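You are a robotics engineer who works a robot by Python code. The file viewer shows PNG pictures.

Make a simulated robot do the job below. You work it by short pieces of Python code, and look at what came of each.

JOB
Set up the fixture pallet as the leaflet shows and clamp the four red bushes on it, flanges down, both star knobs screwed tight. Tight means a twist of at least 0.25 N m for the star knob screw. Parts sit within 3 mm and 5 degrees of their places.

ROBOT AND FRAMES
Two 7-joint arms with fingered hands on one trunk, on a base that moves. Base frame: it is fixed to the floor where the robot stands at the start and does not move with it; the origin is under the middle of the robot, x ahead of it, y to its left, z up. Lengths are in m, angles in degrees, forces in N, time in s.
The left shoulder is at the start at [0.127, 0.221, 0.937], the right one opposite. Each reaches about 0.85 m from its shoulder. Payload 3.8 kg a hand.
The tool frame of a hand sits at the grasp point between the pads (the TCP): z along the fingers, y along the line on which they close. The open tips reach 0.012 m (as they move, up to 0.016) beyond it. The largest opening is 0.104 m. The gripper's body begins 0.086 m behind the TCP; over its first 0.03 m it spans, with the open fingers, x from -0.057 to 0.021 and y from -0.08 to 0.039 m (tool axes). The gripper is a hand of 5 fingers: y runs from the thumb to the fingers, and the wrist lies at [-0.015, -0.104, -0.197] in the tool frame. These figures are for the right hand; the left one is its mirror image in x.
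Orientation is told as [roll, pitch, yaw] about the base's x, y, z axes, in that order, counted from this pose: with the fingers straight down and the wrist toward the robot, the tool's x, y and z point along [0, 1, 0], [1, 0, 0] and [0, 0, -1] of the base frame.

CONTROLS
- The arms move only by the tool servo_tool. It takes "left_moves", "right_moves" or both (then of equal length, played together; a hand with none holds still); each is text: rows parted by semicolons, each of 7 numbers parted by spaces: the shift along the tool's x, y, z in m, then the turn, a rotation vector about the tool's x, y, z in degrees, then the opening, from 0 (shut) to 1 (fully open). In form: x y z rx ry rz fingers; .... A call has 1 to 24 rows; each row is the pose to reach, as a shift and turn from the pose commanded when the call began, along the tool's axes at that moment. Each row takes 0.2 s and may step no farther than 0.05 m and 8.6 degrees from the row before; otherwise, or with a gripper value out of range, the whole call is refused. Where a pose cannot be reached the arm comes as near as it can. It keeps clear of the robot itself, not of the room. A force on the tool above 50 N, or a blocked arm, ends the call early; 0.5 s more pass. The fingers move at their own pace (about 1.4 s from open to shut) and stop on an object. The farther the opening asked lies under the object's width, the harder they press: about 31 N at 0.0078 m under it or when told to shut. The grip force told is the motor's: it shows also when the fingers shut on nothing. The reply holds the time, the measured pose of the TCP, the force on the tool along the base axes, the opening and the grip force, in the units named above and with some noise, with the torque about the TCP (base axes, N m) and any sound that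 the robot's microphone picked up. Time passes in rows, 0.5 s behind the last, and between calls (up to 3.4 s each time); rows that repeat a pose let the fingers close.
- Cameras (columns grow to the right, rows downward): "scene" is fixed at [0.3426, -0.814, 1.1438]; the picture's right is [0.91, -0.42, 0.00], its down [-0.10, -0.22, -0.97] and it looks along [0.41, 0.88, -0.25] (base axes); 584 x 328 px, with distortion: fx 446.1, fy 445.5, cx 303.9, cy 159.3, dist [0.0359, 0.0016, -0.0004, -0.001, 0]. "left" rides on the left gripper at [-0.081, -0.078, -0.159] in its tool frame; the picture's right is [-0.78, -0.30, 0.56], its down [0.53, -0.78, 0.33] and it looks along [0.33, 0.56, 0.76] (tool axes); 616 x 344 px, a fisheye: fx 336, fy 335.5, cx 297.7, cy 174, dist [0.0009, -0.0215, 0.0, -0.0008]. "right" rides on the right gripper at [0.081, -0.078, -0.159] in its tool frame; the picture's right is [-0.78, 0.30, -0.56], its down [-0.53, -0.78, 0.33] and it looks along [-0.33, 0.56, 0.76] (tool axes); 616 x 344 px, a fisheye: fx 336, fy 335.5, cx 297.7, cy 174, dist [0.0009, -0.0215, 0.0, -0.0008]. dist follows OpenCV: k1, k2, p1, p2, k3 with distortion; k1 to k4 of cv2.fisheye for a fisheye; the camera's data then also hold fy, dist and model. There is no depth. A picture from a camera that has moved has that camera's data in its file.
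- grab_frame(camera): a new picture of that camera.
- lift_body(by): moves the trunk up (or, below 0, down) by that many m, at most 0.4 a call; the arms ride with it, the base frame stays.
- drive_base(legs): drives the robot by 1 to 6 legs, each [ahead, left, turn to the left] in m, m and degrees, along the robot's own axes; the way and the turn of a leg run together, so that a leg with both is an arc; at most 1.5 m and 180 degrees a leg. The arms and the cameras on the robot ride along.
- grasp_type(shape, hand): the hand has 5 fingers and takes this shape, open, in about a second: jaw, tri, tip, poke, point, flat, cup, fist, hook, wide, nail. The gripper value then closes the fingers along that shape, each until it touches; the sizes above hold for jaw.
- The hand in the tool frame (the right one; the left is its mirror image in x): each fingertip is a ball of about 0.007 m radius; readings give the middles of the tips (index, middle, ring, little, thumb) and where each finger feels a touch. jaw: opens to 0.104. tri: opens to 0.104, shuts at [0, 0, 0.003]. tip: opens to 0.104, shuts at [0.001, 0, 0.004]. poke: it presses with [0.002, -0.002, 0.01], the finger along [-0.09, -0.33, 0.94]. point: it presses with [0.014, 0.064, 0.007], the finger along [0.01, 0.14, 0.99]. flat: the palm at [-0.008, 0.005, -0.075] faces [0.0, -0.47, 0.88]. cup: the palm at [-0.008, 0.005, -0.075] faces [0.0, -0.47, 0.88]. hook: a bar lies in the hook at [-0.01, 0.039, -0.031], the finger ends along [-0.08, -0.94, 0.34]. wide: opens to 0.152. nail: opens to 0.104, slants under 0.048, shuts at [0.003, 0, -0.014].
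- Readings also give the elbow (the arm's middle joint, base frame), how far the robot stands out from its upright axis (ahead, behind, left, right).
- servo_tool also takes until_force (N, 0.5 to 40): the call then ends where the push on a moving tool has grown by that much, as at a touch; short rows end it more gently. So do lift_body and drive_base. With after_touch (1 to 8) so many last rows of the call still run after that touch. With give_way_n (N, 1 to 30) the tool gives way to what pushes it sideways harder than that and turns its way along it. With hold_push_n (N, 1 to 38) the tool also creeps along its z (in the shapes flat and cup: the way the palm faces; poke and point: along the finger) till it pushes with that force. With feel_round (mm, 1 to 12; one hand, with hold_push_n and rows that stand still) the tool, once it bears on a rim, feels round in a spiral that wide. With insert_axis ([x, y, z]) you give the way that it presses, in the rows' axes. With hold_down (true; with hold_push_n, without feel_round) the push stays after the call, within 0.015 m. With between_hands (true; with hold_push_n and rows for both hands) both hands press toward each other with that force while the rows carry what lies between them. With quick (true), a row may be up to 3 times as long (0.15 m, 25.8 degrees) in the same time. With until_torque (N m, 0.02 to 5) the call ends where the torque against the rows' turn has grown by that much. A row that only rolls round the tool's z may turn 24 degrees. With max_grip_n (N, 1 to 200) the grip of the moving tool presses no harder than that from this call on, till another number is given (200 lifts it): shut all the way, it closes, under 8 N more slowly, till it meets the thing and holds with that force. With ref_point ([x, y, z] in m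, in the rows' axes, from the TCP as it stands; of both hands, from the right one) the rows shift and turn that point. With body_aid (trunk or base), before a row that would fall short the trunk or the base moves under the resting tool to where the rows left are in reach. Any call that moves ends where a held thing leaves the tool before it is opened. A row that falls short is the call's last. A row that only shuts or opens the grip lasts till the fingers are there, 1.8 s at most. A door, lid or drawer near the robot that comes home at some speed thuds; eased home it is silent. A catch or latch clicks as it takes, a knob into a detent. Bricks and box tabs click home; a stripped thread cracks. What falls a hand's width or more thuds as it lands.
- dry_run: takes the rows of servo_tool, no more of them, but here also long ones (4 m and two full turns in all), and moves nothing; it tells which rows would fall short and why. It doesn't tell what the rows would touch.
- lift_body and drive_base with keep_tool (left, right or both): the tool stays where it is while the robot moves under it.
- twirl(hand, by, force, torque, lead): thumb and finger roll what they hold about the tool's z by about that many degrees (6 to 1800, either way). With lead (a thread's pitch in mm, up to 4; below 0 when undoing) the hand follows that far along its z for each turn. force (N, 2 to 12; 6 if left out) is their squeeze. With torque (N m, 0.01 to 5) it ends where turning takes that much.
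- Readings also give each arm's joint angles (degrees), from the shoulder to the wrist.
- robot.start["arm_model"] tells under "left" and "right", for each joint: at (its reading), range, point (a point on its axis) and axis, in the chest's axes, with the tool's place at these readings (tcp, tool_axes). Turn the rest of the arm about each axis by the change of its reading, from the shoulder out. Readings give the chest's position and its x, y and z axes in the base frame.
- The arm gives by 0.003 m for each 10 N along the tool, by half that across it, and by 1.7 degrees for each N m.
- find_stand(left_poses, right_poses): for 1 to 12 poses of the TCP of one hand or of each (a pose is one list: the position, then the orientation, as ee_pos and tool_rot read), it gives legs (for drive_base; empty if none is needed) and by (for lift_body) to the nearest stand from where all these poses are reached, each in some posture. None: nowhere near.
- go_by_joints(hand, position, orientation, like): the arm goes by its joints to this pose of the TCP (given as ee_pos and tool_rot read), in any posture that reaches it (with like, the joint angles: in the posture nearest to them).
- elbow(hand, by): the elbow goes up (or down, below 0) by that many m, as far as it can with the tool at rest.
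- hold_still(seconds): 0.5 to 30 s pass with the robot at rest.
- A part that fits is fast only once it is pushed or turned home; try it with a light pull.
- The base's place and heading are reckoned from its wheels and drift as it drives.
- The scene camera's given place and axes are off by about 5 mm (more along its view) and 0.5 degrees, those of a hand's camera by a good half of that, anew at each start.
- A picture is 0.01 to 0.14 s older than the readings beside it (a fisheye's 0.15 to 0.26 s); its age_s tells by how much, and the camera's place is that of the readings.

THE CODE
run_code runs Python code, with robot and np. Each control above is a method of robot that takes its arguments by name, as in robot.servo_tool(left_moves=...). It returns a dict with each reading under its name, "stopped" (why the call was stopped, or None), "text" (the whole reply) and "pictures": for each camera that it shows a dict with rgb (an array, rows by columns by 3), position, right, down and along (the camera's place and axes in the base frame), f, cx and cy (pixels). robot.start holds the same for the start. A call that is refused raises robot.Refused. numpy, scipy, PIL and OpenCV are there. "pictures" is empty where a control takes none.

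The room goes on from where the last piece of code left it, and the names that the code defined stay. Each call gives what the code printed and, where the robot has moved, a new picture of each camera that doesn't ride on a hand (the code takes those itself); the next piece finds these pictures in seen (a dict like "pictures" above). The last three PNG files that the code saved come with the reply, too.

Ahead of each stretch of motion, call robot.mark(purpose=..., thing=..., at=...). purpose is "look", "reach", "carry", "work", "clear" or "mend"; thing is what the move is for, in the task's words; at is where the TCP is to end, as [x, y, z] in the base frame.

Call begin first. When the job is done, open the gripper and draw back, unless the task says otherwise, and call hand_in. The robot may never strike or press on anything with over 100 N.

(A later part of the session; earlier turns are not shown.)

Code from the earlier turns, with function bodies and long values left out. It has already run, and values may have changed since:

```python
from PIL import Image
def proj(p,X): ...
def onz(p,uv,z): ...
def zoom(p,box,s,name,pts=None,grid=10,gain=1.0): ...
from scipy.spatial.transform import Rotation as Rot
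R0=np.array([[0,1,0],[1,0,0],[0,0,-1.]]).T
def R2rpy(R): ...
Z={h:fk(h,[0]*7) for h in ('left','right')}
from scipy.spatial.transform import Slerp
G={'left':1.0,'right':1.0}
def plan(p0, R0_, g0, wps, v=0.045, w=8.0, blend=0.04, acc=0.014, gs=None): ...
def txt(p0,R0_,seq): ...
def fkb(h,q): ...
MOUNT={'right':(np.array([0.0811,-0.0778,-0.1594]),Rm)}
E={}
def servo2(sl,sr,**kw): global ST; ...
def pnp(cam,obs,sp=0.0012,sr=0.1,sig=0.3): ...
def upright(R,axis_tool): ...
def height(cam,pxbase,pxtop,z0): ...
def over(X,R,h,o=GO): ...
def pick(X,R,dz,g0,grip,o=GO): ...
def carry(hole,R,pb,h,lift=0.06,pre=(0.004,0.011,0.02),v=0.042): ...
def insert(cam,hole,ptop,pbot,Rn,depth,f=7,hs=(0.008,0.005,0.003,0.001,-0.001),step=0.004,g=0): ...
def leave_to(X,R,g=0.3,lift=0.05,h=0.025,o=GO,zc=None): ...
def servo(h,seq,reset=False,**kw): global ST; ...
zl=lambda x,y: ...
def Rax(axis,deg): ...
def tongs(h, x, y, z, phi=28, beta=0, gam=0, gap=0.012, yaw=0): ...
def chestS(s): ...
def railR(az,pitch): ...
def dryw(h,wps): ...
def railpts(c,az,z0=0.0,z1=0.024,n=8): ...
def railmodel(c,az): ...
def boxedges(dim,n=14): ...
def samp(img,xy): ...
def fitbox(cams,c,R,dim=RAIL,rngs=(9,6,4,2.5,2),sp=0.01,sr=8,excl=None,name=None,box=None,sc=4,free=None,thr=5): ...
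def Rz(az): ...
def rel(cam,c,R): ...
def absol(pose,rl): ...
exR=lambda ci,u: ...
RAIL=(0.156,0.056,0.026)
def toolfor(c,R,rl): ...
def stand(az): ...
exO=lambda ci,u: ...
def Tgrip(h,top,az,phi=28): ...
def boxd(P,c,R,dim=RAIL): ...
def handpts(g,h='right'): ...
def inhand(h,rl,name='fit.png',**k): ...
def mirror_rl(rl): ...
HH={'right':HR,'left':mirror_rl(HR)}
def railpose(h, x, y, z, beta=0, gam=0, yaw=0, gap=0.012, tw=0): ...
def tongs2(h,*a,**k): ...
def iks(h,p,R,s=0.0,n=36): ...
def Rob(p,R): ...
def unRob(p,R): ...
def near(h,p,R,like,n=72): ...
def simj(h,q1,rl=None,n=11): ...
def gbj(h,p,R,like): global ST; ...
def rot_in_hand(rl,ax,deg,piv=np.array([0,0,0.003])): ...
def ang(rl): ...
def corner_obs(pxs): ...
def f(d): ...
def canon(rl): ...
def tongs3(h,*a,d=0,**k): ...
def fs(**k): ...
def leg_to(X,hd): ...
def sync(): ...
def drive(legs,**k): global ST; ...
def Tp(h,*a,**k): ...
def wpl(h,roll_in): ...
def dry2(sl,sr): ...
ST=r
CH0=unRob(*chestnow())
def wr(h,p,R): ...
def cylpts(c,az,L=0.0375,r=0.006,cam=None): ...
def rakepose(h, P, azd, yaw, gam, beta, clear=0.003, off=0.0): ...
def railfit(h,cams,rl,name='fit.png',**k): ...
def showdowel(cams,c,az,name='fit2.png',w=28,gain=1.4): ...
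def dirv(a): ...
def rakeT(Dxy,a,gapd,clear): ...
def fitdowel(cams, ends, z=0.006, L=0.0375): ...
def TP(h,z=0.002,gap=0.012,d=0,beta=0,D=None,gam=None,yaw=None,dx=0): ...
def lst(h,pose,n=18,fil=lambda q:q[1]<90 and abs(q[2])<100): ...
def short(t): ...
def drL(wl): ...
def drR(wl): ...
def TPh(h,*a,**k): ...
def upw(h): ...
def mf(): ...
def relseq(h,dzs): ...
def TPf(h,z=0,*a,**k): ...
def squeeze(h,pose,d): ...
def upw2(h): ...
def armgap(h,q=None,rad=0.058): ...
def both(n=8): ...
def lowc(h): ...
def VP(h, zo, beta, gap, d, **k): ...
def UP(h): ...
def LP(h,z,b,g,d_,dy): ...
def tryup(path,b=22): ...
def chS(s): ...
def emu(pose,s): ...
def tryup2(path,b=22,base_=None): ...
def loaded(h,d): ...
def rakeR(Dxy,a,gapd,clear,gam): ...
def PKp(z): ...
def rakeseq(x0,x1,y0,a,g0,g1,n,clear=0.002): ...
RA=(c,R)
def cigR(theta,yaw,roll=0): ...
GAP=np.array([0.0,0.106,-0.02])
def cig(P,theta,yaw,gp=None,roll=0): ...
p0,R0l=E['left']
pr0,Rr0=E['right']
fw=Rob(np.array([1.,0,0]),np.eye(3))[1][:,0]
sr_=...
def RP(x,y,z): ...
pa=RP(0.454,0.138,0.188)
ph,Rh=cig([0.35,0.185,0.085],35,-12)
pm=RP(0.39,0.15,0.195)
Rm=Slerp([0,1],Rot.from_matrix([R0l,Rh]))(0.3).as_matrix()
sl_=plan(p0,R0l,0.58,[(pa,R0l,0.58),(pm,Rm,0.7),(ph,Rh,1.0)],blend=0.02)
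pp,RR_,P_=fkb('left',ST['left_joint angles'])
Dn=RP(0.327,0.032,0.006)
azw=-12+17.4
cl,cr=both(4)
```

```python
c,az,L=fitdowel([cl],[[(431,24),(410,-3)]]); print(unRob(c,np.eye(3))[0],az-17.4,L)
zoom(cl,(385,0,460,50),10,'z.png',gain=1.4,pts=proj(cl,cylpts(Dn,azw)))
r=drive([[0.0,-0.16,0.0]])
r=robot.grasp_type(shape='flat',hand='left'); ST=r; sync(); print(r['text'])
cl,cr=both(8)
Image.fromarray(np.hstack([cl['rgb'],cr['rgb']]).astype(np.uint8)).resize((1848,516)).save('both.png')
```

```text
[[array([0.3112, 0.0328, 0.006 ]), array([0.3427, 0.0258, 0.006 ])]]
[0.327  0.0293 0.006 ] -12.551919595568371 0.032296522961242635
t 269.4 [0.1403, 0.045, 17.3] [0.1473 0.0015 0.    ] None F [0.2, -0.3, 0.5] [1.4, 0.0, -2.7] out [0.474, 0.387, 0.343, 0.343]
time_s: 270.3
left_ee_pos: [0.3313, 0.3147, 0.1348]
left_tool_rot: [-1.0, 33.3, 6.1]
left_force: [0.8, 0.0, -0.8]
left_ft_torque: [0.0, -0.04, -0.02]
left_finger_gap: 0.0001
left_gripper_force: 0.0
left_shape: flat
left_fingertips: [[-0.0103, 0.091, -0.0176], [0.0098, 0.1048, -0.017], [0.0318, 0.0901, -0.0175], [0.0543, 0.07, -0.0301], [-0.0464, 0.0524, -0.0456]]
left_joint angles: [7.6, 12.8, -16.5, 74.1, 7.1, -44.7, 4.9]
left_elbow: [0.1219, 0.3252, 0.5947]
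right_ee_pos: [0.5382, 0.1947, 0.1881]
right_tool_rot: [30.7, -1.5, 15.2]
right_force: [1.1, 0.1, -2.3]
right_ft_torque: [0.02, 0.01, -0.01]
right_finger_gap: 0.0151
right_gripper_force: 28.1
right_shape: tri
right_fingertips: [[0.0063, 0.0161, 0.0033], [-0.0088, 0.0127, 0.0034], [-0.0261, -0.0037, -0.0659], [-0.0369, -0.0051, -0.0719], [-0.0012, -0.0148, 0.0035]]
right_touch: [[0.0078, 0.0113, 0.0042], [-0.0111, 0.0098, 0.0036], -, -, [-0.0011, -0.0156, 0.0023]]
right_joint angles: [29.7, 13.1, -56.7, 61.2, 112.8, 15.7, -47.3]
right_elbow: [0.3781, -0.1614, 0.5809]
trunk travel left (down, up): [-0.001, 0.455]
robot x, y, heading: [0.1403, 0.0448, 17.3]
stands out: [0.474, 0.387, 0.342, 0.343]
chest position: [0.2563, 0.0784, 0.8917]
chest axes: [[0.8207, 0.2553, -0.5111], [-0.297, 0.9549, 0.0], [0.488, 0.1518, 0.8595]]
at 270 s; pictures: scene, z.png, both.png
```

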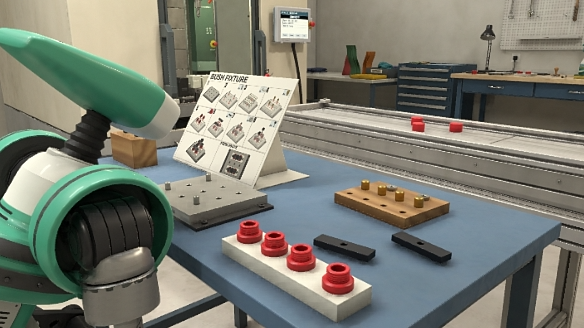

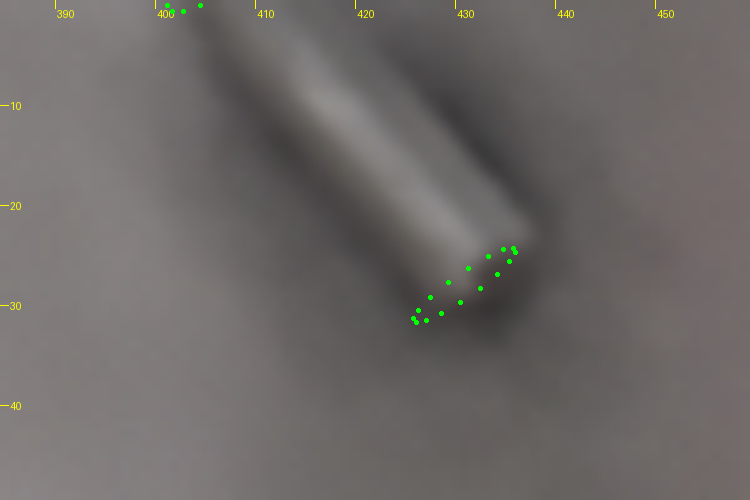

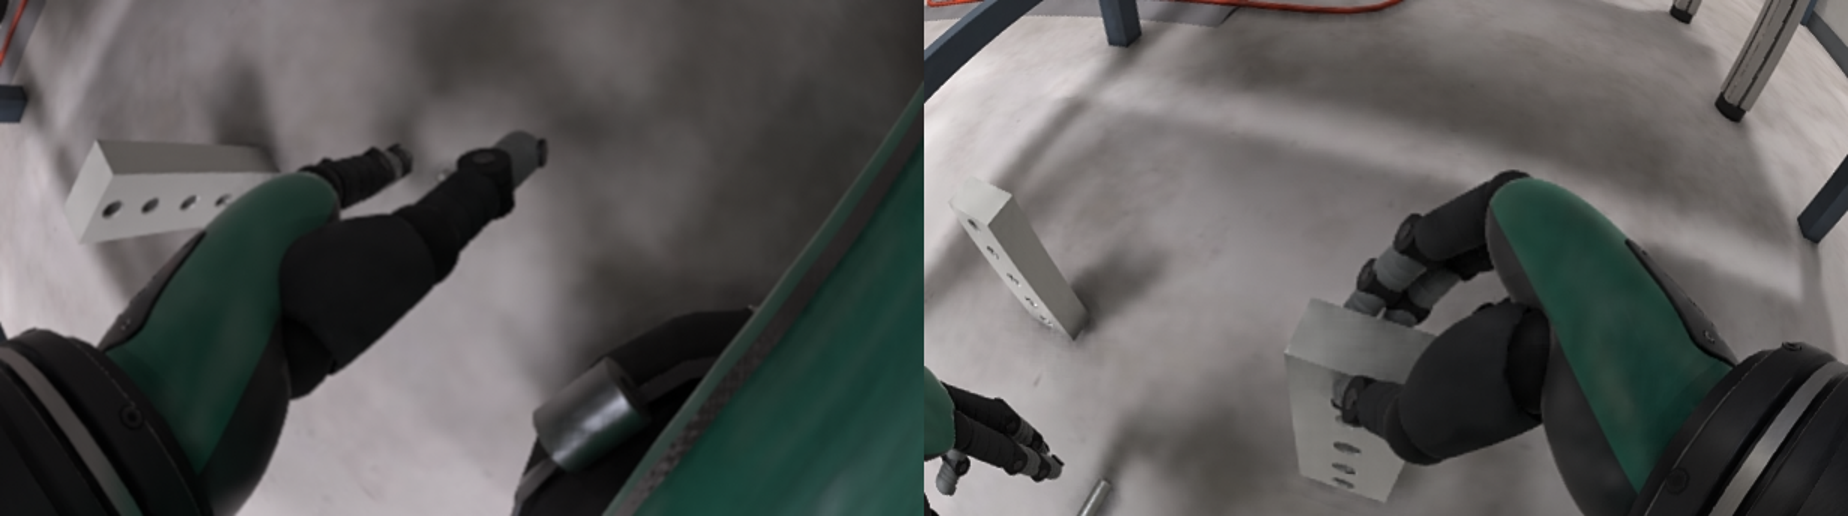

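```python
FT=np.array(ST['left_fingertips']); WL=np.array([0.015,-0.104,-0.197])
tcp0,T0,pt,ax=Z['left']; print('wrist in tool',-T0.T@(tcp0-pt[5]))
WL=-T0.T@(tcp0-pt[5]); print([round(np.linalg.norm(t-WL),4) for t in FT])
print([unRob(x,np.eye(3))[0].round(4) for x in fkb('left',ST['left_joint angles'])[2]], CH0[0])
def wpose(w,theta,yaw,roll=0):
    R=cigR(theta,yaw,roll); return Rob(np.array(w)-R@WL,R)
def tryp(poses):
    s=[(p,R,1.0) for p,R in poses]
    return robot.dry_run(left_moves=txt(*E['left'],s))['text'].split('\n')[0]
import re
for y in (0.12,0.17,0.22,0.26,0.29,0.32,0.35):
    res=[]
    for x in (0.28,0.27,0.26,0.24,0.22,0.19,0.155):
        z=0.872-np.sqrt(0.612**2-(x-0.155)**2-(y-0.22)**2)
        t=tryp([wpose([0.30,max(y,0.2),0.34],36,0),wpose([x,y,0.33],42,0),wpose([x,y,z],45,0)])
        m=re.search(r'row 3[^;]*short by ([\d.]+) m',t); res.append('%5s'%('ok' if 'every row' in t else (m.group(1) if m else ('no' if 'no clear' in t else 'x'))))
    print(y,res)
print(t)
```

```text
wrist in tool [ 0.015  -0.1045 -0.1972]
[np.float64(0.2667), np.float64(0.2763), np.float64(0.2655), np.float64(0.2448), np.float64(0.2267)]
[array([0.1549, 0.1497, 0.8715]), array([0.1549, 0.2187, 0.8715]), array([0.1214, 0.2381, 0.793 ]), array([0.0684, 0.2752, 0.5967]), array([0.1261, 0.2621, 0.5052]), array([0.2866, 0.2162, 0.3573]), array([0.29  , 0.2148, 0.3023])] [ 0.1212 -0.0008  0.8895]
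0.12 ['   no', '   no', '   no', '   no', '   no', '   no', '   no']
0.17 ['   no', '   no', '   no', '   no', '   no', '   no', '   no']
0.22 ['   ok', '   ok', '   ok', '   no', '   no', '   no', '   no']
0.26 ['   ok', '   ok', '   ok', '   ok', '    x', '   no', '   no']
0.29 ['   ok', '   ok', '   ok', '   ok', '   ok', '   ok', '   no']
0.32 ['   ok', '   ok', '   ok', '   ok', '   ok', '   ok', '   ok']
0.35 ['   ok', '   ok', '   ok', '   ok', '   ok', '   ok', '   ok']
every row is in reach
at 270 s; pictures: scene
```

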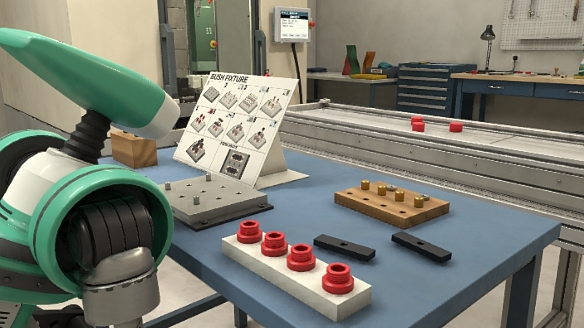

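```python
robot.mark(purpose='mend',thing='dropped steel dowel (spread the fingers)',at=[float(x) for x in E['left'][0]])
r=robot.grasp_type(shape='cup',hand='left'); ST=r; sync(); G['left']=1.0
CT=np.array(r['left_fingertips']); print(CT,r['left_finger_gap']); print([round(np.linalg.norm(t-WL),4) for t in CT], np.linalg.norm(CT[0]-CT[1]),np.linalg.norm(CT[2]-CT[1]),np.linalg.norm(CT[2]-CT[0]))
cl,cr=both(8)
Image.fromarray(np.hstack([cl['rgb'],cr['rgb']]).astype(np.uint8)).resize((1848,516)).save('both.png')
zoom(cr,(0,235,140,344),8,'z.png',gain=1.5,pts=proj(cr,E['left'][0]+CT@E['left'][1].T))
```

```text
[[-0.0189  0.0969 -0.026 ]
 [ 0.0078  0.1103 -0.0238]
 [ 0.0381  0.0997 -0.0282]
 [ 0.0643  0.0769 -0.0401]
 [-0.0521  0.043  -0.0361]] 0.0585
[np.float64(0.2665), np.float64(0.2762), np.float64(0.2661), np.float64(0.245), np.float64(0.2285)] 0.029954799281584243 0.03240077159575062 0.05711111975788953
at 271 s; pictures: scene, both.png, z.png
```

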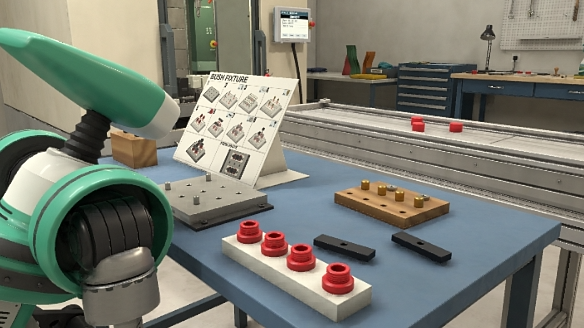

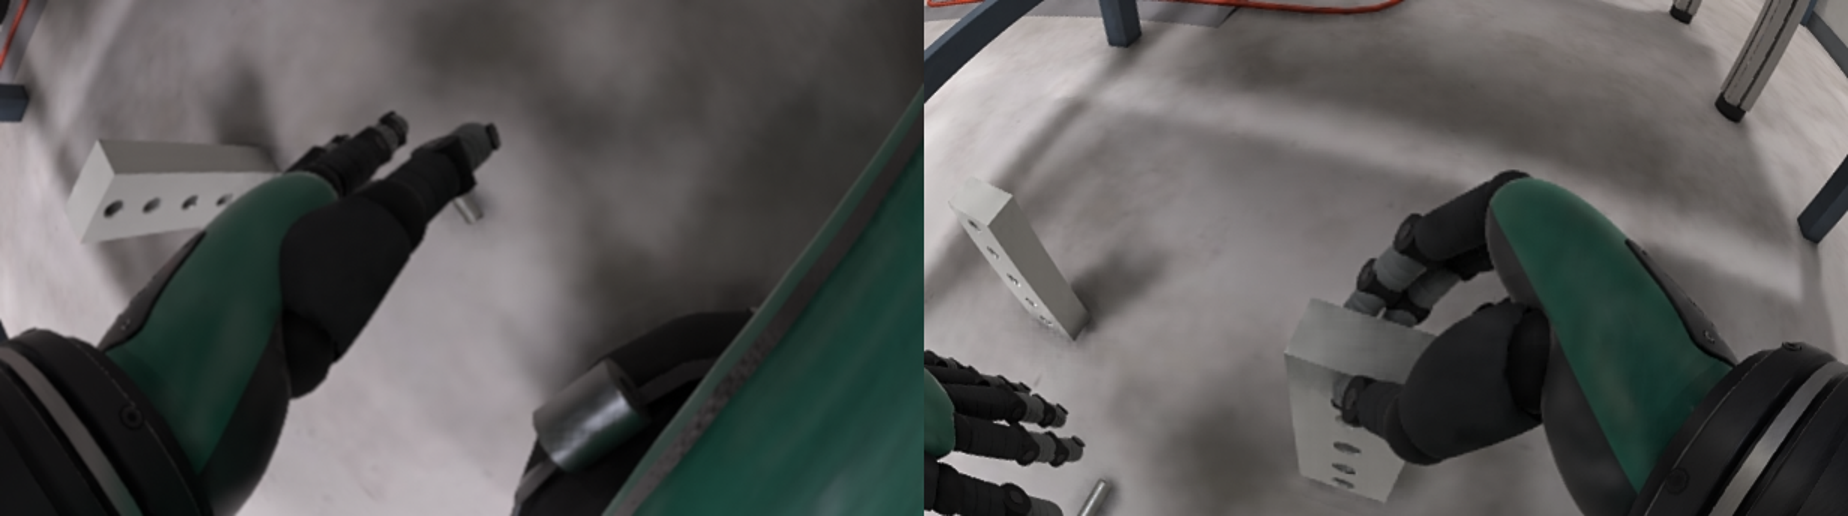

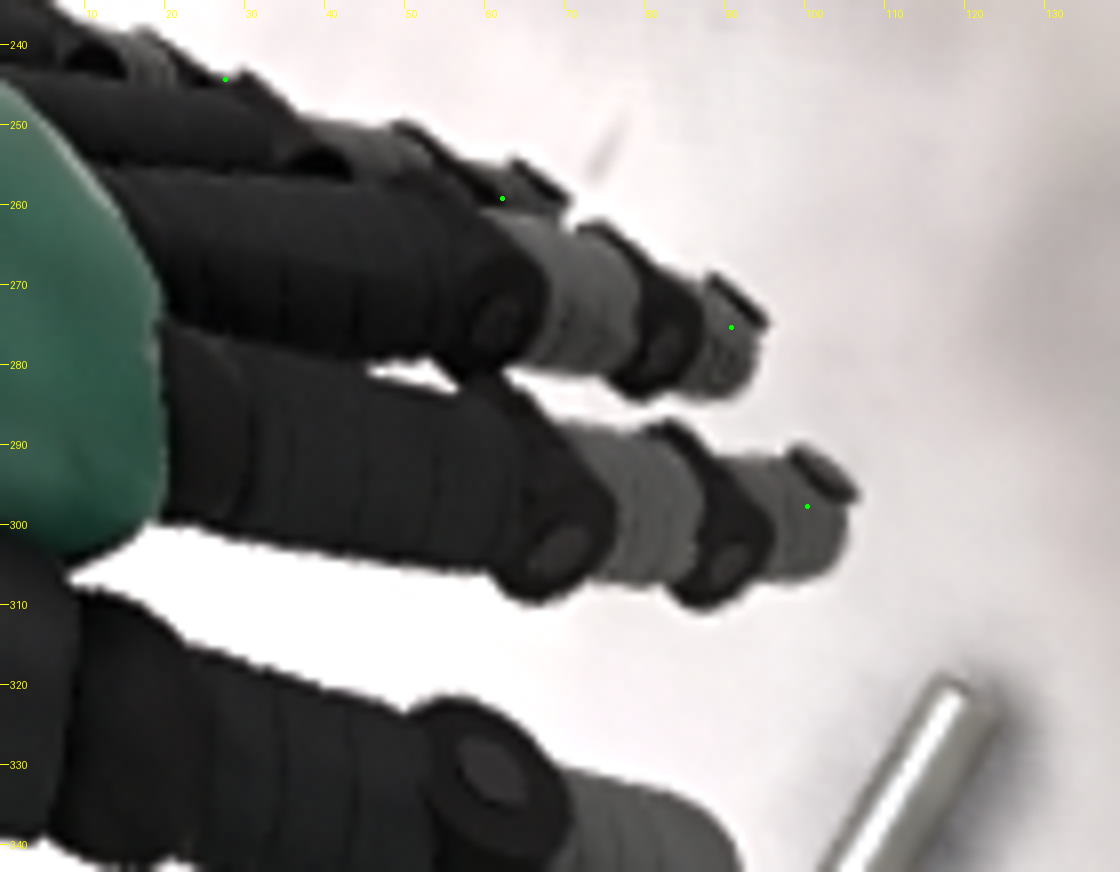

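```python
p0,R0l=E['left']
r=servo('left',[(p0,R0l,0.7)]*2)
C7=np.array(r['left_fingertips']); print(C7,r['left_finger_gap']); print([round(np.linalg.norm(t-WL),4) for t in C7], np.linalg.norm(C7[0]-C7[1]),np.linalg.norm(C7[2]-C7[1]),np.linalg.norm(C7[2]-C7[0]))
```

```text
t 272.5 left [0.3313 0.3147 0.1348] [-1.0, 33.3, 6.1] F [-0.2, -0.3, 0.7] T [0.01, -0.01, 0.01] gap 0.0457 grip 0.2 q [7.6, 12.7, -16.5, 74.2, 7.0, -44.7, 5.0] stopped: None
    left_mean force: [-0.12, -0.04, -0.07]
    left joints allow a turn about the tool's z of: [30.0, -20.0]
    meas-aim mm [-0.5 -0.5  0.7] deg [-0.    0.21  0.02] meas-chain [-0.5 -0.5  0.7]
[[-0.0189  0.0915 -0.0202]
 [ 0.0097  0.1004 -0.0143]
 [ 0.0368  0.0928 -0.0177]
 [ 0.0629  0.0699 -0.0309]
 [-0.0545  0.0394 -0.0351]] 0.0457
[np.float64(0.2663), np.float64(0.2748), np.float64(0.2677), np.float64(0.2457), np.float64(0.2277)] 0.03052834748229914 0.02835013227482369 0.055771229141915096
at 273 s; pictures: scene
```

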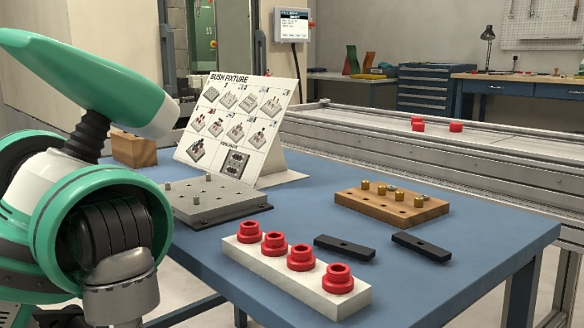

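```python
def rep(T): print(T.tolist()); print('   len',[round(np.linalg.norm(t-WL),4) for t in T[:4]],'i-m %.4f m-r %.4f i-r %.4f r-l %.4f'%tuple(np.linalg.norm(T[a]-T[b]) for a,b in ((0,1),(1,2),(0,2),(2,3))))
r=servo('left',[(p0,R0l,0.35)]*2); C35=np.array(r['left_fingertips']); rep(C35)
r=servo('left',[(p0,R0l,0.0)]*2); C00=np.array(r['left_fingertips']); rep(C00)
```

```text
t 274.3 left [0.3313 0.3147 0.1348] [-1.0, 33.3, 6.1] F [0.2, -0.5, 0.4] T [0.03, -0.01, 0.02] gap 0.0211 grip 0.1 q [7.6, 12.7, -16.5, 74.1, 7.0, -44.7, 5.0] stopped: None
    left joints allow a turn about the tool's z of: [30.0, -20.0]
    meas-aim mm [-0.5 -0.5  0.7] deg [-0.    0.21  0.02] meas-chain [-0.7 -0.6  0.9]
[[-0.0169, 0.0776, -0.009], [0.0104, 0.0867, -0.0032], [0.0347, 0.0795, -0.0064], [0.0605, 0.0594, -0.023], [-0.0545, 0.0394, -0.0351]]
   len [np.float64(0.2639), np.float64(0.2725), np.float64(0.2658), np.float64(0.2435)] i-m 0.0294 m-r 0.0255 i-r 0.0517 r-l 0.0367
t 275.8 left [0.3313 0.3147 0.1348] [-0.9, 33.3, 6.2] F [-0.1, 0.6, -0.4] T [-0.01, -0.01, 0.0] gap 0.0001 grip 0.1 q [7.6, 12.7, -16.5, 74.2, 7.0, -44.7, 5.0] stopped: None
    left joints allow a turn about the tool's z of: [30.0, -20.0]
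    meas-aim mm [-0.5 -0.5  0.7] deg [0.08 0.22 0.07] meas-chain [-0.8 -0.8  1.1]
[[-0.0112, 0.0333, 0.0006], [0.0091, 0.0327, 0.0078], [0.0281, 0.0301, 0.0015], [0.0501, 0.0206, -0.0155], [-0.0538, 0.0398, -0.0338]]
   len [np.float64(0.2425), np.float64(0.2468), np.float64(0.2404), np.float64(0.2234)] i-m 0.0215 m-r 0.0202 i-r 0.0394 r-l 0.0294
at 276 s; pictures: scene
```

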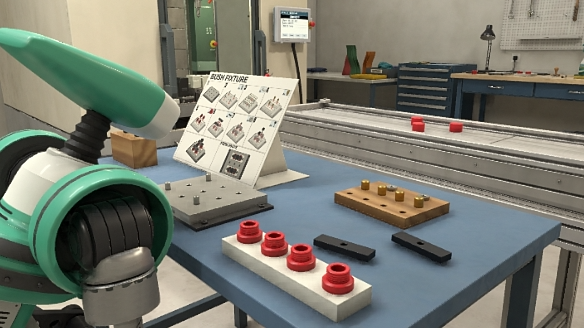

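```python
cl,cr=both(12)
Image.fromarray(np.hstack([cl['rgb'],cr['rgb']]).astype(np.uint8)).resize((1848,516)).save('both.png')
Dn=Rob(np.array([0.327,0.031+0.16,0.006]),np.eye(3))[0]
showdowel((cl,cr),Dn,azw,w=30,gain=1.3)
print(unRob(Dn,np.eye(3))[0])
```

```text
[0.327 0.191 0.006]
at 290 s; pictures: both.png, fit2.png
```

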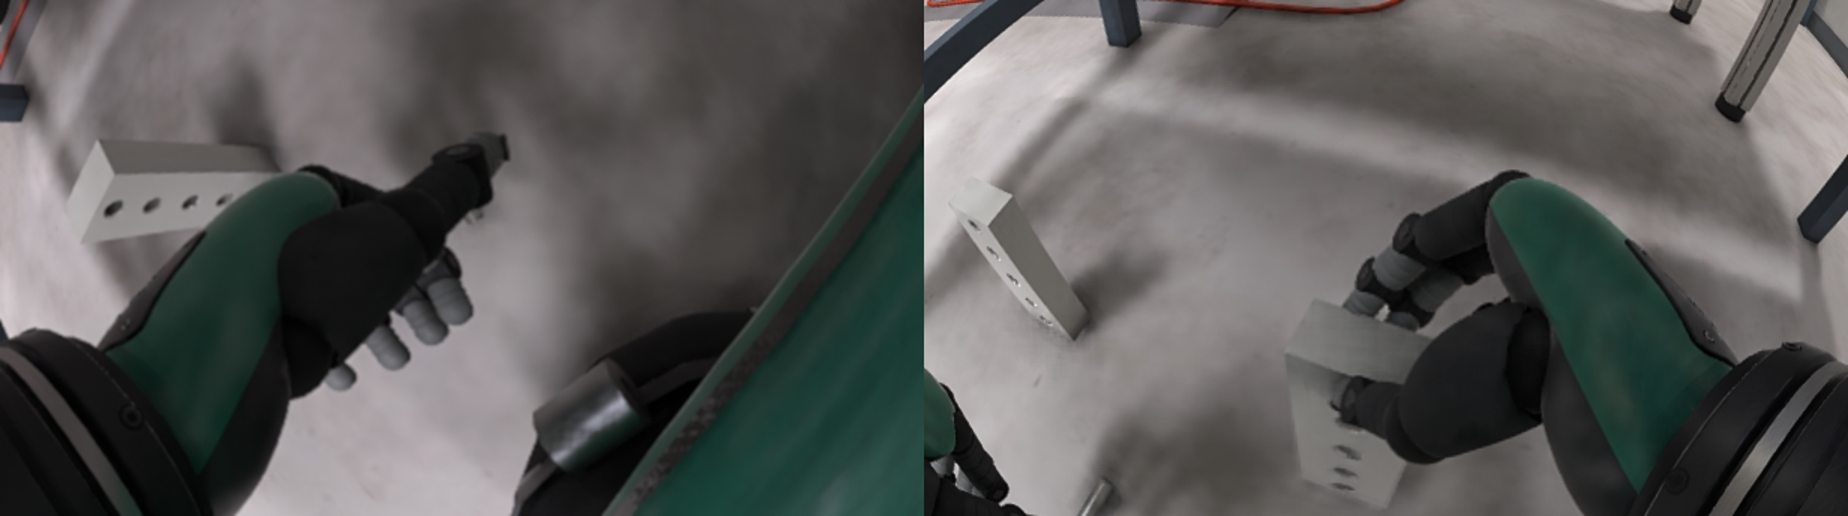

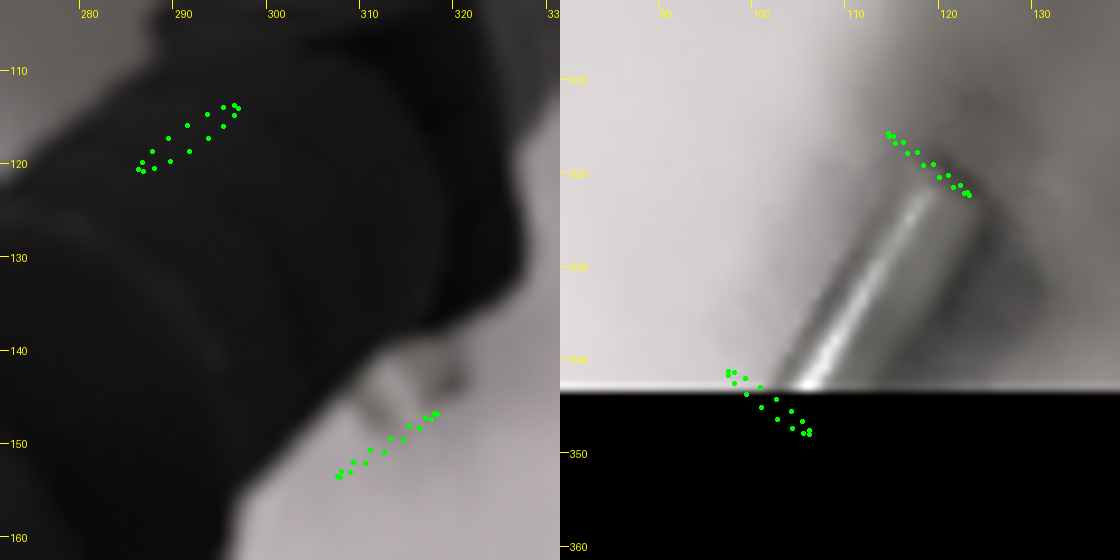

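```python
a_=unRob(onz(cl,(316.7,146.2),0.006)[0],np.eye(3))[0]; b_=unRob(onz(cr,(120.7,323.0),0.006)[0],np.eye(3))[0]; b2=unRob(onz(cr,(107.7,343.5),0.006)[0],np.eye(3))[0]
print(a_,b_,b2,np.linalg.norm(b_-a_),np.degrees(np.arctan2(*(b_-a_)[[1,0]])),np.degrees(np.arctan2(*(b_-b2)[[1,0]])))
oR=railfit('right',(cl,cr),HH['right'],name='fit.png')
GS=[0.0,0.35,0.7,1.0]
C0e=C35+(C35-C7)*0.95+np.array([0,-0.0015,-0.0025])
def ftips(g): return np.array([[np.interp(g,GS,[T[i,k] for T in (C0e,C35,C7,CT)]) for k in range(3)] for i in range(5)])
rep(ftips(0.06))
def cigpose(D,az,g,dz,s,z=0.0075,yawoff=0.0):
    # robot frame: middle ball at height z, ring dz higher, line of the balls across the dowel; wrist s back along the dowel's axis
    T=ftips(g); b,c=T[1],T[2]; L=np.linalg.norm(c-b); e1=(c-b)/L; m=(b+c)/2; w=WL-m; w1=w@e1; wp=w-w1*e1; h=np.linalg.norm(wp); e2=wp/h
    ax_=np.r_[dirv(az+yawoff),0]; lat=np.cross([0,0,1],ax_); f1=lat*np.sqrt(1-(dz/L)**2)+np.array([0,0,dz/L]); upv=np.cross(ax_,f1); f2=upv*np.sqrt(1-(s/h)**2)-ax_*s/h
    R=np.c_[f1,f2,np.cross(f1,f2)]@np.c_[e1,e2,np.cross(e1,e2)].T
    M=np.array([D[0],D[1],z+dz/2]); return M-R@m,R
Dq=(a_+b_)/2-[0.017,0,0]
for g in (0.9,0.35,0.06):
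  for dz in (0.0,0.0015,0.003):
    for s in (0.02,0.04,0.06):
        p,R=cigpose(Dq,-12,g,dz,s); w,rc=wr('left',p,R); print(g,dz,s,w.round(3),round(rc,4),'tips z',((p+ftips(g)@R.T)[:,2]*1000).round(1))
```

```text
[0.3088 0.1896 0.006 ] [0.3422 0.1834 0.006 ] [0.3133 0.1887 0.006 ] 0.03400449871559741 -10.510428399070936 -10.499988849234624
fitbox: shift [ 4.1 -4.1 -1.7] turn [-1.5 -1.8  5.6] n 69 inl 64
Traceback (most recent call last):
  File "code176", line 3, in <module>
    oR=railfit('right',(cl,cr),HH['right'],name='fit.png')
  File "code117", line 5, in railfit
    c,R=absol(own['tool'],rl); c,R=fitbox(list(cams),c,R,dim=RAIL,name=name,**k); o=rel(own,c,R)
                                   ~~~~~~^^^^^^^^^^^^^^^^^^^^^^^^^^^^^^^^^^^^^^^
  File "code65", line 41, in fitbox
    pp=proj(cam,c+p@R.T); lo=np.maximum(pp.min(0)-15,0).astype(int); hi=np.minimum(pp.max(0)+15,cam['rgb'].shape[1::-1]).astype(int)
                                        ~~~~~~^^^
ValueError: zero-size array to reduction operation minimum which has no identity
at 290 s; pictures: none, as the robot has not moved
```

```python
GS=[0.0,0.35,0.7,1.0]
C0e=C35+(C35-C7)*0.95+np.array([0,-0.0015,-0.0025])
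def ftips(g): return np.array([[np.interp(g,GS,[T[i,k] for T in (C0e,C35,C7,CT)]) for k in range(3)] for i in range(5)])
rep(ftips(0.06))
def cigpose(D,az,g,dz,s,z=0.0075,yawoff=0.0):
    T=ftips(g); b,c=T[1],T[2]; L=np.linalg.norm(c-b); e1=(c-b)/L; m=(b+c)/2; w=WL-m; w1=w@e1; wp=w-w1*e1; h=np.linalg.norm(wp); e2=wp/h
    ax_=np.r_[dirv(az+yawoff),0]; lat=np.cross([0,0,1],ax_); f1=lat*np.sqrt(1-(dz/L)**2)+np.array([0,0,dz/L]); upv=np.cross(ax_,f1); f2=upv*np.sqrt(1-(s/h)**2)-ax_*s/h
    R=np.c_[f1,f2,np.cross(f1,f2)]@np.c_[e1,e2,np.cross(e1,e2)].T
    M=np.array([D[0],D[1],z+dz/2]); return M-R@m,R
Dr=(a_+b_)/2; azd=-10.5; Dn=Rob(Dr,np.eye(3))[0]; azw=azd+17.3
Dq=Dr-[0.017,0,0]
for g in (0.9,0.35,0.06):
  for dz in (0.0,0.0015,0.003):
    for s in (0.02,0.04,0.06):
        p,R=cigpose(Dq,azd,g,dz,s); w,rc=wr('left',p,R); print(g,dz,s,w.round(3),round(rc,4),'tips z',((p+ftips(g)@R.T)[:,2]*1000).round(1),np.round(R2rpy(R),1))
```

```text
[[-0.015325714285714283, 0.06541585714285715, -0.0022554285714285706], [0.010950999999999999, 0.07467328571428572, 0.003465857142857143], [0.03304700000000001, 0.06778814285714287, 0.00042328571428571393], [0.058610857142857145, 0.04989214285714286, -0.018852999999999998], [-0.0545, 0.038157142857142855, -0.03717142857142857]]
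   len [np.float64(0.2604), np.float64(0.2691), np.float64(0.2628), np.float64(0.2399)] i-m 0.0284 m-r 0.0233 i-r 0.0485 r-l 0.0367
0.9 0.0 0.02 [0.303 0.268 0.266] 0.6233 tips z [26.1  7.5  7.5 22.8 79.5] [-24.2  40.7 -34.6]
0.9 0.0 0.04 [0.284 0.272 0.263] 0.6215 tips z [25.3  7.5  7.5 22.5 76. ] [-21.9  36.6 -33.2]
0.9 0.0 0.06 [0.264 0.275 0.259] 0.6219 tips z [24.4  7.5  7.5 22.  72.1] [-19.9  32.5 -32. ]
0.9 0.0015 0.02 [0.301 0.256 0.27 ] 0.6178 tips z [25.1  7.5  9.  25.9 77.7] [-20.8  41.8 -32.4]
0.9 0.0015 0.04 [0.281 0.259 0.268] 0.616 tips z [24.3  7.5  9.  25.6 74.2] [-18.7  37.7 -31.2]
0.9 0.0015 0.06 [0.262 0.263 0.264] 0.6164 tips z [23.4  7.5  9.  25.1 70.3] [-16.8  33.4 -30.3]
0.9 0.003 0.02 [0.299 0.243 0.274] 0.6131 tips z [23.9  7.5 10.5 29.  75.8] [-17.3  42.8 -30. ]
0.9 0.003 0.04 [0.279 0.247 0.271] 0.6113 tips z [23.2  7.5 10.5 28.6 72.3] [-15.4  38.6 -29.2]
0.9 0.003 0.06 [0.259 0.251 0.267] 0.6116 tips z [22.3  7.5 10.5 28.2 68.3] [-13.6  34.3 -28.6]
0.35 0.0 0.02 [0.302 0.259 0.266] 0.6215 tips z [24.8  7.5  7.5 24.9 77.5] [-19.9  36.2 -30.9]
0.35 0.0 0.04 [0.282 0.262 0.264] 0.6197 tips z [24.2  7.5  7.5 24.7 75.4] [-18.1  32.  -29.9]
0.35 0.0 0.06 [0.262 0.266 0.26 ] 0.6201 tips z [23.5  7.5  7.5 24.5 72.8] [-16.4  27.7 -29.1]
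0.35 0.0015 0.02 [0.299 0.244 0.271] 0.6158 tips z [23.4  7.5  9.  28.2 74.7] [-15.9  37.3 -28.6]
0.35 0.0015 0.04 [0.279 0.247 0.268] 0.614 tips z [22.8  7.5  9.  28.1 72.6] [-14.3  33.1 -27.9]
0.35 0.0015 0.06 [0.259 0.251 0.265] 0.6144 tips z [22.1  7.5  9.  27.9 70.1] [-12.8  28.8 -27.3]
0.35 0.003 0.02 [0.296 0.228 0.274] 0.6113 tips z [22.   7.5 10.5 31.5 71.8] [-11.9  38.3 -26.1]
0.35 0.003 0.04 [0.276 0.232 0.272] 0.6095 tips z [21.4  7.5 10.5 31.4 69.7] [-10.4  34.  -25.7]
0.35 0.003 0.06 [0.257 0.236 0.268] 0.6098 tips z [20.7  7.5 10.5 31.2 67.1] [ -9.   29.7 -25.5]
0.06 0.0 0.02 [0.302 0.26  0.263] 0.6252 tips z [24.4  7.5  7.5 25.4 77.8] [-19.4  33.  -31.1]
0.06 0.0 0.04 [0.282 0.264 0.26 ] 0.6234 tips z [23.7  7.5  7.5 25.4 76.4] [-17.6  28.8 -30.2]
0.06 0.0 0.06 [0.262 0.267 0.256] 0.6239 tips z [22.9  7.5  7.5 25.4 74.5] [-15.9  24.5 -29.4]
0.06 0.0015 0.02 [0.299 0.244 0.268] 0.619 tips z [23.   7.5  9.  28.9 74.7] [-15.2  34.2 -28.8]
0.06 0.0015 0.04 [0.279 0.248 0.265] 0.6172 tips z [22.3  7.5  9.  29.  73.3] [-13.6  30.  -28.2]
0.06 0.0015 0.06 [0.26  0.252 0.261] 0.6177 tips z [21.5  7.5  9.  28.9 71.4] [-12.1  25.6 -27.8]
0.06 0.003 0.02 [0.296 0.227 0.271] 0.6142 tips z [21.5  7.5 10.5 32.3 71.3] [-10.9  35.3 -26.3]
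0.06 0.003 0.04 [0.276 0.231 0.269] 0.6124 tips z [20.8  7.5 10.5 32.4 69.9] [ -9.5  31.  -26.1]
0.06 0.003 0.06 [0.257 0.235 0.265] 0.6128 tips z [20.   7.5 10.5 32.4 68.1] [ -8.1  26.7 -26. ]
at 290 s; pictures: none, as the robot has not moved
```

```python
robot.mark(purpose='mend',thing='dropped steel dowel',at=[float(x) for x in Dn])
r=drive([[0.016,0.0,0.0]])
Dr=unRob(Dn,np.eye(3))[0]; print(Dr,armgap('left'),armgap('right'))
def CG(g,z=0.0075,dz=0.0015,s=0.04,D=None,da=0.0,dl=0.0):
    D=(Dr if D is None else D)[:2]+da*dirv(azd)+dl*dirv(azd+90); return Rob(*cigpose(D,azd,g,dz,s,z))
ph,Rh=CG(1.0,0.032)
sl_=plan(*E['left'],0.0,[(ph,Rh,1.0)],v=0.03,acc=0.008)
pr,Rr=unRob(*E['right']); print(pr,R2rpy(Rr))
pv,Rv=Rob(np.array([0.41,0.04,0.19]),Rz(28)@Rr)
sr_=plan(*E['right'],0.0,[(pv,Rv,0.0)],v=0.03,acc=0.008)
print(len(sl_),len(sr_)); dry2(sl_,sr_)
q=dict(cr); q['position']=pv+Rv@MOUNT['right'][0]; q['right'],q['down'],q['along']=MOUNT['right'][1]@Rv.T
print(proj(q,Dn),np.linalg.norm(q['position']-Dn),unRob(q['position'],np.eye(3))[0])
dry2(sl_+[CG(1.0,0.015)+(1.0,),CG(1.0,0.006)+(1.0,),CG(0.6,0.007)+(0.6,),CG(0.3,0.007)+(0.3,),CG(0.06,0.007)+(0.06,)],sr_)
```

```text
t 291.8 [0.1564, 0.0464, 17.1] [ 0.1631 -0.0019  0.    ] None F [0.6, -0.1, 0.7] [-0.1, -0.4, -2.6] out [0.474, 0.381, 0.342, 0.343]
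[0.309  0.1909 0.006 ] 0.065 0.046
[0.4246 0.0286 0.1875] [30.7 -1.3 -1.7]
6 7
left hand would fall short: row 5, 6, 7 (row 5: the arm would meet the robot's body; short by 0.013 m and 4.0 degrees; no clear posture reaches the last pose from here; with body_aid the robot looks for a place from which the rows are in reach)
[[128.1522 265.9806]] 0.4125492104542443 [ 0.3418 -0.0067  0.3667]
left hand would fall short: row 5, 6, 7, 8 (row 5: the arm would meet the robot's body; short by 0.013 m and 4.0 degrees; another posture of the arm reaches the last pose; with body_aid the robot looks for a place from which the rows are in reach)
at 293 s; pictures: scene
```

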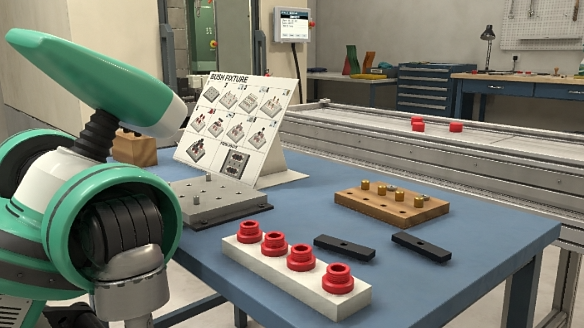

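```python
def feas(D,dz,s,yo=0):
    ps=[Rob(*cigpose(D,azd,g,dz,s,z,yo))+(g,) for g,z in ((1,0.05),(1,0.03),(1,0.0065),(0.6,0.007),(0.3,0.007),(0.1,0.007))]
    t=robot.dry_run(left_moves=txt(*E['left'],ps))['text'].split('\n')[0]
    if 'every row' in t: return 'ok'
    m=re.search(r'row ([\d, ]+) \(row \d+: ([^;]*); short by ([\d.]+)',t); return (m.group(1).replace(', ','')+':'+('body' if 'body' in m.group(2) else m.group(2)[:12])+m.group(3)) if m else t[:60]
for dy in (0,0.03,0.06):
    for dz in (0.0005,0.0015,0.003):
        print(dy,dz,[feas(Dr+[0,dy,0],dz,s) for s in (0.0,0.01,0.02,0.03,0.04,0.06)])
```

```text
0 0.0005 ['12356:body0.006', '1236:body0.009', '1236:body0.012', '123:body0.014', '1234:body0.017', '1234:body0.024']
0 0.0015 ['1236:body0.007', '123:body0.01', '123:body0.013', '1234:body0.015', '1234:body0.018', '1234:body0.025']
0 0.003 ['123:body0.009', '1234:body0.012', '1234:body0.014', '1234:body0.017', '1234:body0.019', '1234:body0.026']
0.03 0.0005 ['3456:the arm is s0.012', '356:the arm is s0.011', '356:the arm is s0.008', '36:the arm is s0.008', '36:the arm is s0.007', '36:the arm is s0.008']
0.03 0.0015 ['356:the arm is s0.008', '36:the arm is s0.006', '3:the arm is s0.005', '3:the arm is s0.003', '3:the arm is s0.003', '3:the arm is s0.003']
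0.03 0.003 ['ok', 'ok', 'ok', 'ok', 'ok', 'ok']
0.06 0.0005 ['3456:the arm is s0.017', '3456:the arm is s0.015', '3456:the arm is s0.013', '3456:the arm is s0.012', '3456:the arm is s0.012', '3456:the arm is s0.012']
0.06 0.0015 ['3456:the arm is s0.012', '356:the arm is s0.011', '36:the arm is s0.009', '36:the arm is s0.008', '36:the arm is s0.008', '36:the arm is s0.008']
0.06 0.003 ['3:the arm is s0.006', '3:the arm is s0.004', 'ok', 'ok', 'ok', 'ok']
at 314 s; pictures: scene
```

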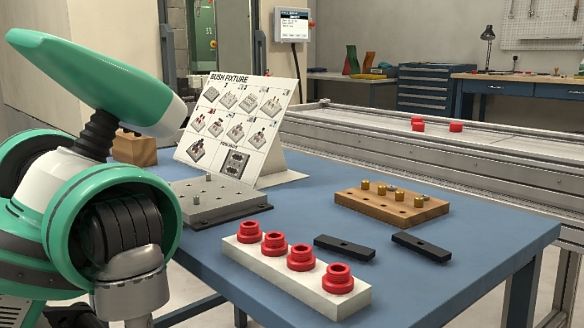

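```python
for dy in (0,0.02):
  for yo in (10,18):
    for dz in (0.0015,0.0025):
        print(dy,yo,dz,[feas(Dr+[0,dy,0],dz,s,yo) for s in (0.02,0.035,0.05)], [round(wr('left',*cigpose(Dr+[0,dy,0],azd,0.3,dz,s,0.007,yo))[1],4) for s in (0.02,0.035,0.05)])
print(ST['right_touch'])
```

```text
0 10 0.0015 ['123:body0.01', '123:body0.015', '1234:body0.02'] [np.float64(0.6149), np.float64(0.6133), np.float64(0.6131)]
0 10 0.0025 ['123:body0.011', '123:body0.016', '1234:body0.021'] [np.float64(0.6121), np.float64(0.6106), np.float64(0.6103)]
0 18 0.0015 ['1:body0.016', '123:body0.019', '123:body0.018'] [np.float64(0.6132), np.float64(0.6118), np.float64(0.6116)]
0 18 0.0025 ['12:body0.017', '123:body0.02', '123:body0.021'] [np.float64(0.6108), np.float64(0.6093), np.float64(0.6092)]
0.02 10 0.0015 ['ok', 'ok', '1:body0.008'] [np.float64(0.616), np.float64(0.6145), np.float64(0.6143)]
0.02 10 0.0025 ['ok', 'ok', '1:body0.009'] [np.float64(0.6129), np.float64(0.6114), np.float64(0.6111)]
0.02 18 0.0015 ['ok', 'ok', '1:body0.004'] [np.float64(0.6142), np.float64(0.6128), np.float64(0.6126)]
0.02 18 0.0025 ['ok', 'ok', '1:body0.004'] [np.float64(0.6115), np.float64(0.61), np.float64(0.6098)]
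[[0.0077, 0.012, 0.0028], [-0.0134, 0.0093, 0.002], None, None, [-0.0007, -0.0149, 0.0015]]
at 324 s; pictures: scene
```

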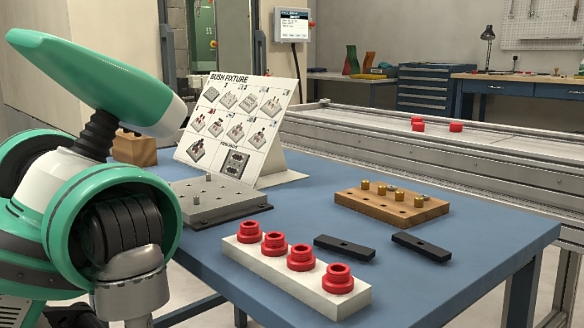

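```python
r=drive([[0.0,-0.022,0.0]])
Dr=unRob(Dn,np.eye(3))[0]; azd=azw-ST['robot x, y, heading'][2]; print(Dr,azd,armgap('left'),armgap('right'))
def CG(g,z=0.0075,dz=0.0012,s=0.03,D=None,da=0.0,dl=0.0,yo=14):
    D=(Dr if D is None else D)[:2]+da*dirv(azd)+dl*dirv(azd+90); return Rob(*cigpose(D,azd,g,dz,s,z,yo))
ph,Rh=CG(1.0,0.032)
sl_=plan(*E['left'],0.0,[(ph,Rh,1.0)],v=0.03,acc=0.008)
pr,Rr=unRob(*E['right'])
pv,Rv=Rob(np.array([0.41,0.06,0.19]),Rz(28)@Rr)
sr_=plan(*E['right'],0.0,[(pv,Rv,0.0)],v=0.03,acc=0.008)
print(len(sl_),len(sr_))
if dry2(sl_+[CG(1.0,0.015)+(1.0,),CG(1.0,0.006)+(1.0,),CG(0.6,0.007)+(0.6,),CG(0.3,0.007)+(0.3,),CG(0.06,0.007)+(0.06,)],sr_):
    robot.mark(purpose='mend',thing='dropped steel dowel',at=[float(x) for x in ph])
    r=servo2(sl_+[sl_[-1]]*3,sr_)
    rep(np.array(r['left_fingertips'])); print(armgap('left'),armgap('right'))
    cl,cr=both(10)
    Image.fromarray(np.hstack([cl['rgb'],cr['rgb']]).astype(np.uint8)).resize((1848,516)).save('both.png')
    showdowel((cl,cr),Dn,azw,w=45,gain=1.3)
```

```text
t 327.3 [0.1624, 0.0241, 17.1] [ 0.1623 -0.025   0.    ] None F [-0.4, 0.0, 0.2] [0.8, 0.8, -2.8] out [0.473, 0.381, 0.342, 0.344]
[0.3098 0.214  0.006 ] -10.3 0.065 0.046
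5 7
every row is in reach
t 330.3 left [0.3047 0.2933 0.0872] [-22.1, 40.0, -2.6] F [0.2, 0.3, 0.3] T [0.02, -0.01, 0.0] gap 0.0582 grip 0.1 q [20.2, 13.9, -17.0, 44.1, 45.5, -40.4, -24.5] stopped: None
    left joints allow a turn about the tool's z of: [0.0, -60.0]
    right joints allow a turn about the tool's z of: [0.0, -40.0]
t 330.3 right [0.5359 0.2033 0.1901] [30.7, -1.5, 43.5] F [-0.8, 0.4, -2.7] T [0.03, -0.01, -0.01] gap 0.0134 grip 28.1 q [43.9, 15.4, -73.1, 56.1, 119.3, -2.0, -54.3] stopped: None
    right_touch: [[0.0079, 0.0116, 0.0025], [-0.009, 0.0091, 0.0076], -, -, [-0.0009, -0.0157, 0.0026]]
    left joints allow a turn about the tool's z of: [0.0, -60.0]
    right joints allow a turn about the tool's z of: [0.0, -40.0]
[[-0.0189, 0.0982, -0.0293], [0.0088, 0.1068, -0.0197], [0.0386, 0.1015, -0.0283], [0.0643, 0.077, -0.0402], [-0.0548, 0.0414, -0.0351]]
   len [np.float64(0.2654), np.float64(0.2761), np.float64(0.2675), np.float64(0.245)] i-m 0.0306 m-r 0.0315 i-r 0.0576 r-l 0.0374
0.057 0.017
at 330 s; pictures: scene, both.png, fit2.png
```

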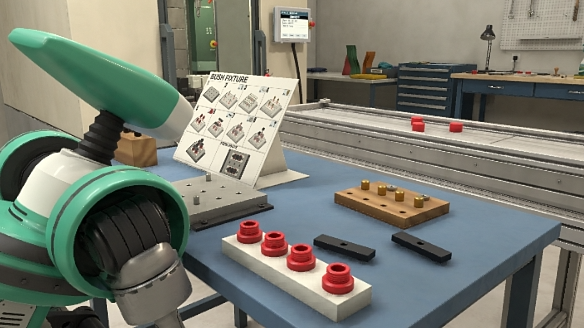

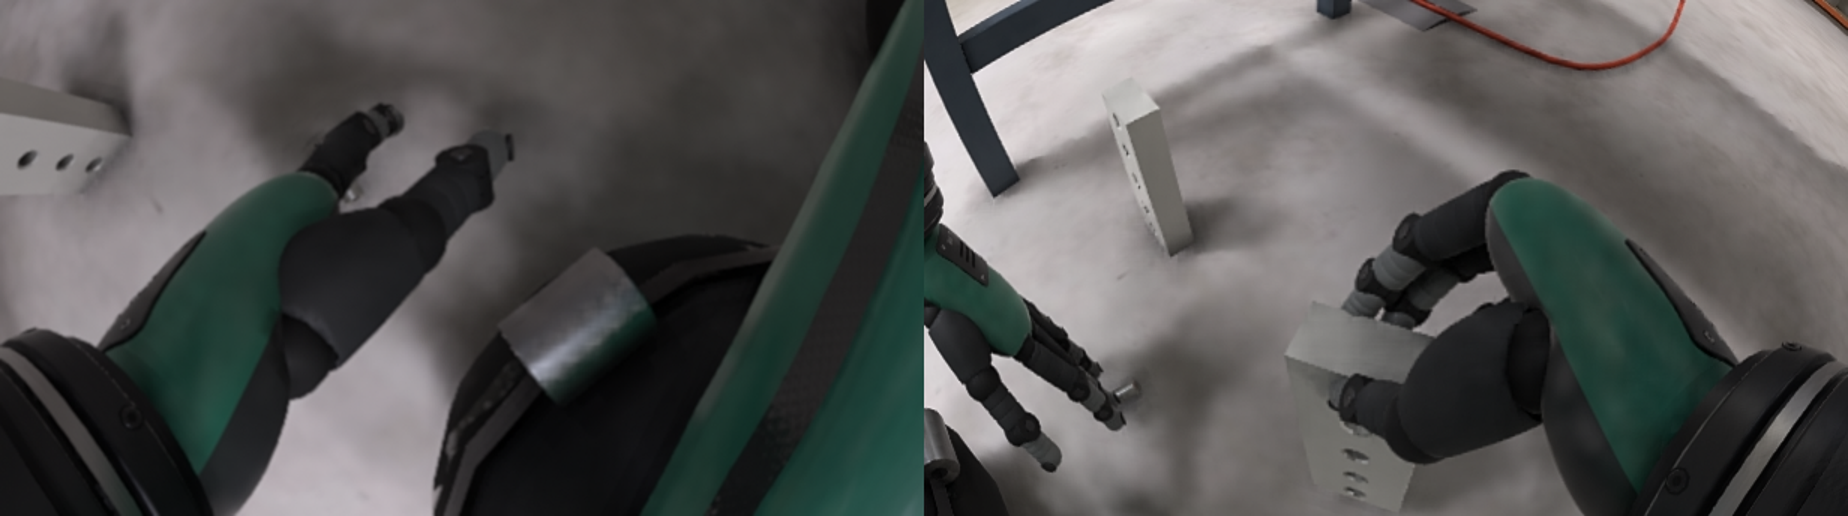

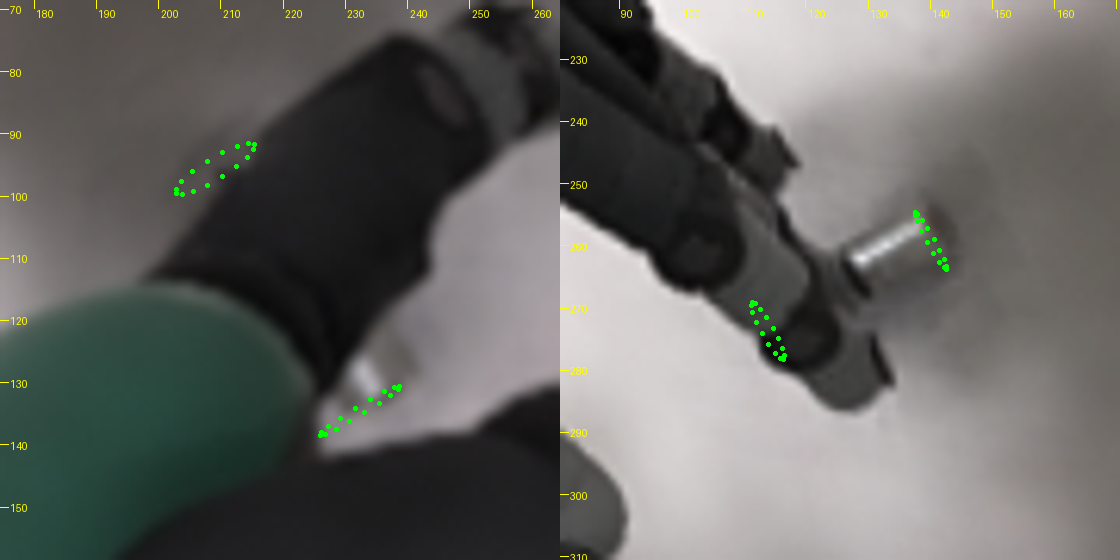

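```python
def ball(cam,c,r=0.007,n=20):
    d=c-cam['position']; d/=np.linalg.norm(d); a=np.cross(d,[0,0,1.]); a/=np.linalg.norm(a); b=np.cross(d,a); t=np.linspace(0,2*np.pi,n,endpoint=False)
    return proj(cam,c+r*(np.outer(np.cos(t),a)+np.outer(np.sin(t),b)))
def showf(cams,w=32,name='fit2.png'):
    T=E['left'][0]+np.array(ST['left_fingertips'])@E['left'][1].T
    cv_=Image.new('RGB',(800*len(cams),800))
    for i,c_ in enumerate(cams):
        u_=proj(c_,(T[1]+T[2]+Dn)/3)[0].astype(int); pts=np.vstack([ball(c_,t) for t in T[:4]]+[proj(c_,cylpts(Dn,azw))])
        cv_.paste(zoom(c_,(u_[0]-w,u_[1]-w,u_[0]+w,u_[1]+w),400/w,name,pts=pts,gain=1.5),(800*i,0))
    cv_.save(name)
    for k,t in enumerate(T[:4]):
        d=t-Dn; print('finger',k,'along %.1f lat %.1f z %.1f'%(1000*d[:2]@dirv(azw),1000*d[:2]@dirv(azw+90),1000*t[2]))
showf((cl,cr),w=45)
for c_,px in ((cl,(235.5,132)),(cr,(140.3,258.7)),(cr,(129.5,264.3))):
    d=onz(c_,px,0.006)[0]-Dn; print('along %.1f lat %.1f'%(1000*d[:2]@dirv(azw),1000*d[:2]@dirv(azw+90)))
zoom(cl,(220,115,250,145),25,'z.png',gain=1.5)
```

```text
finger 0 along 0.1 lat -40.1 z 50.1
finger 1 along -2.0 lat -17.4 z 29.8
finger 2 along -3.0 lat 14.0 z 30.6
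finger 3 along -16.1 lat 44.9 z 47.4
along -18.4 lat -3.2
along 19.3 lat 0.5
along 4.1 lat 0.9
at 330 s; pictures: fit2.png, z.png
```

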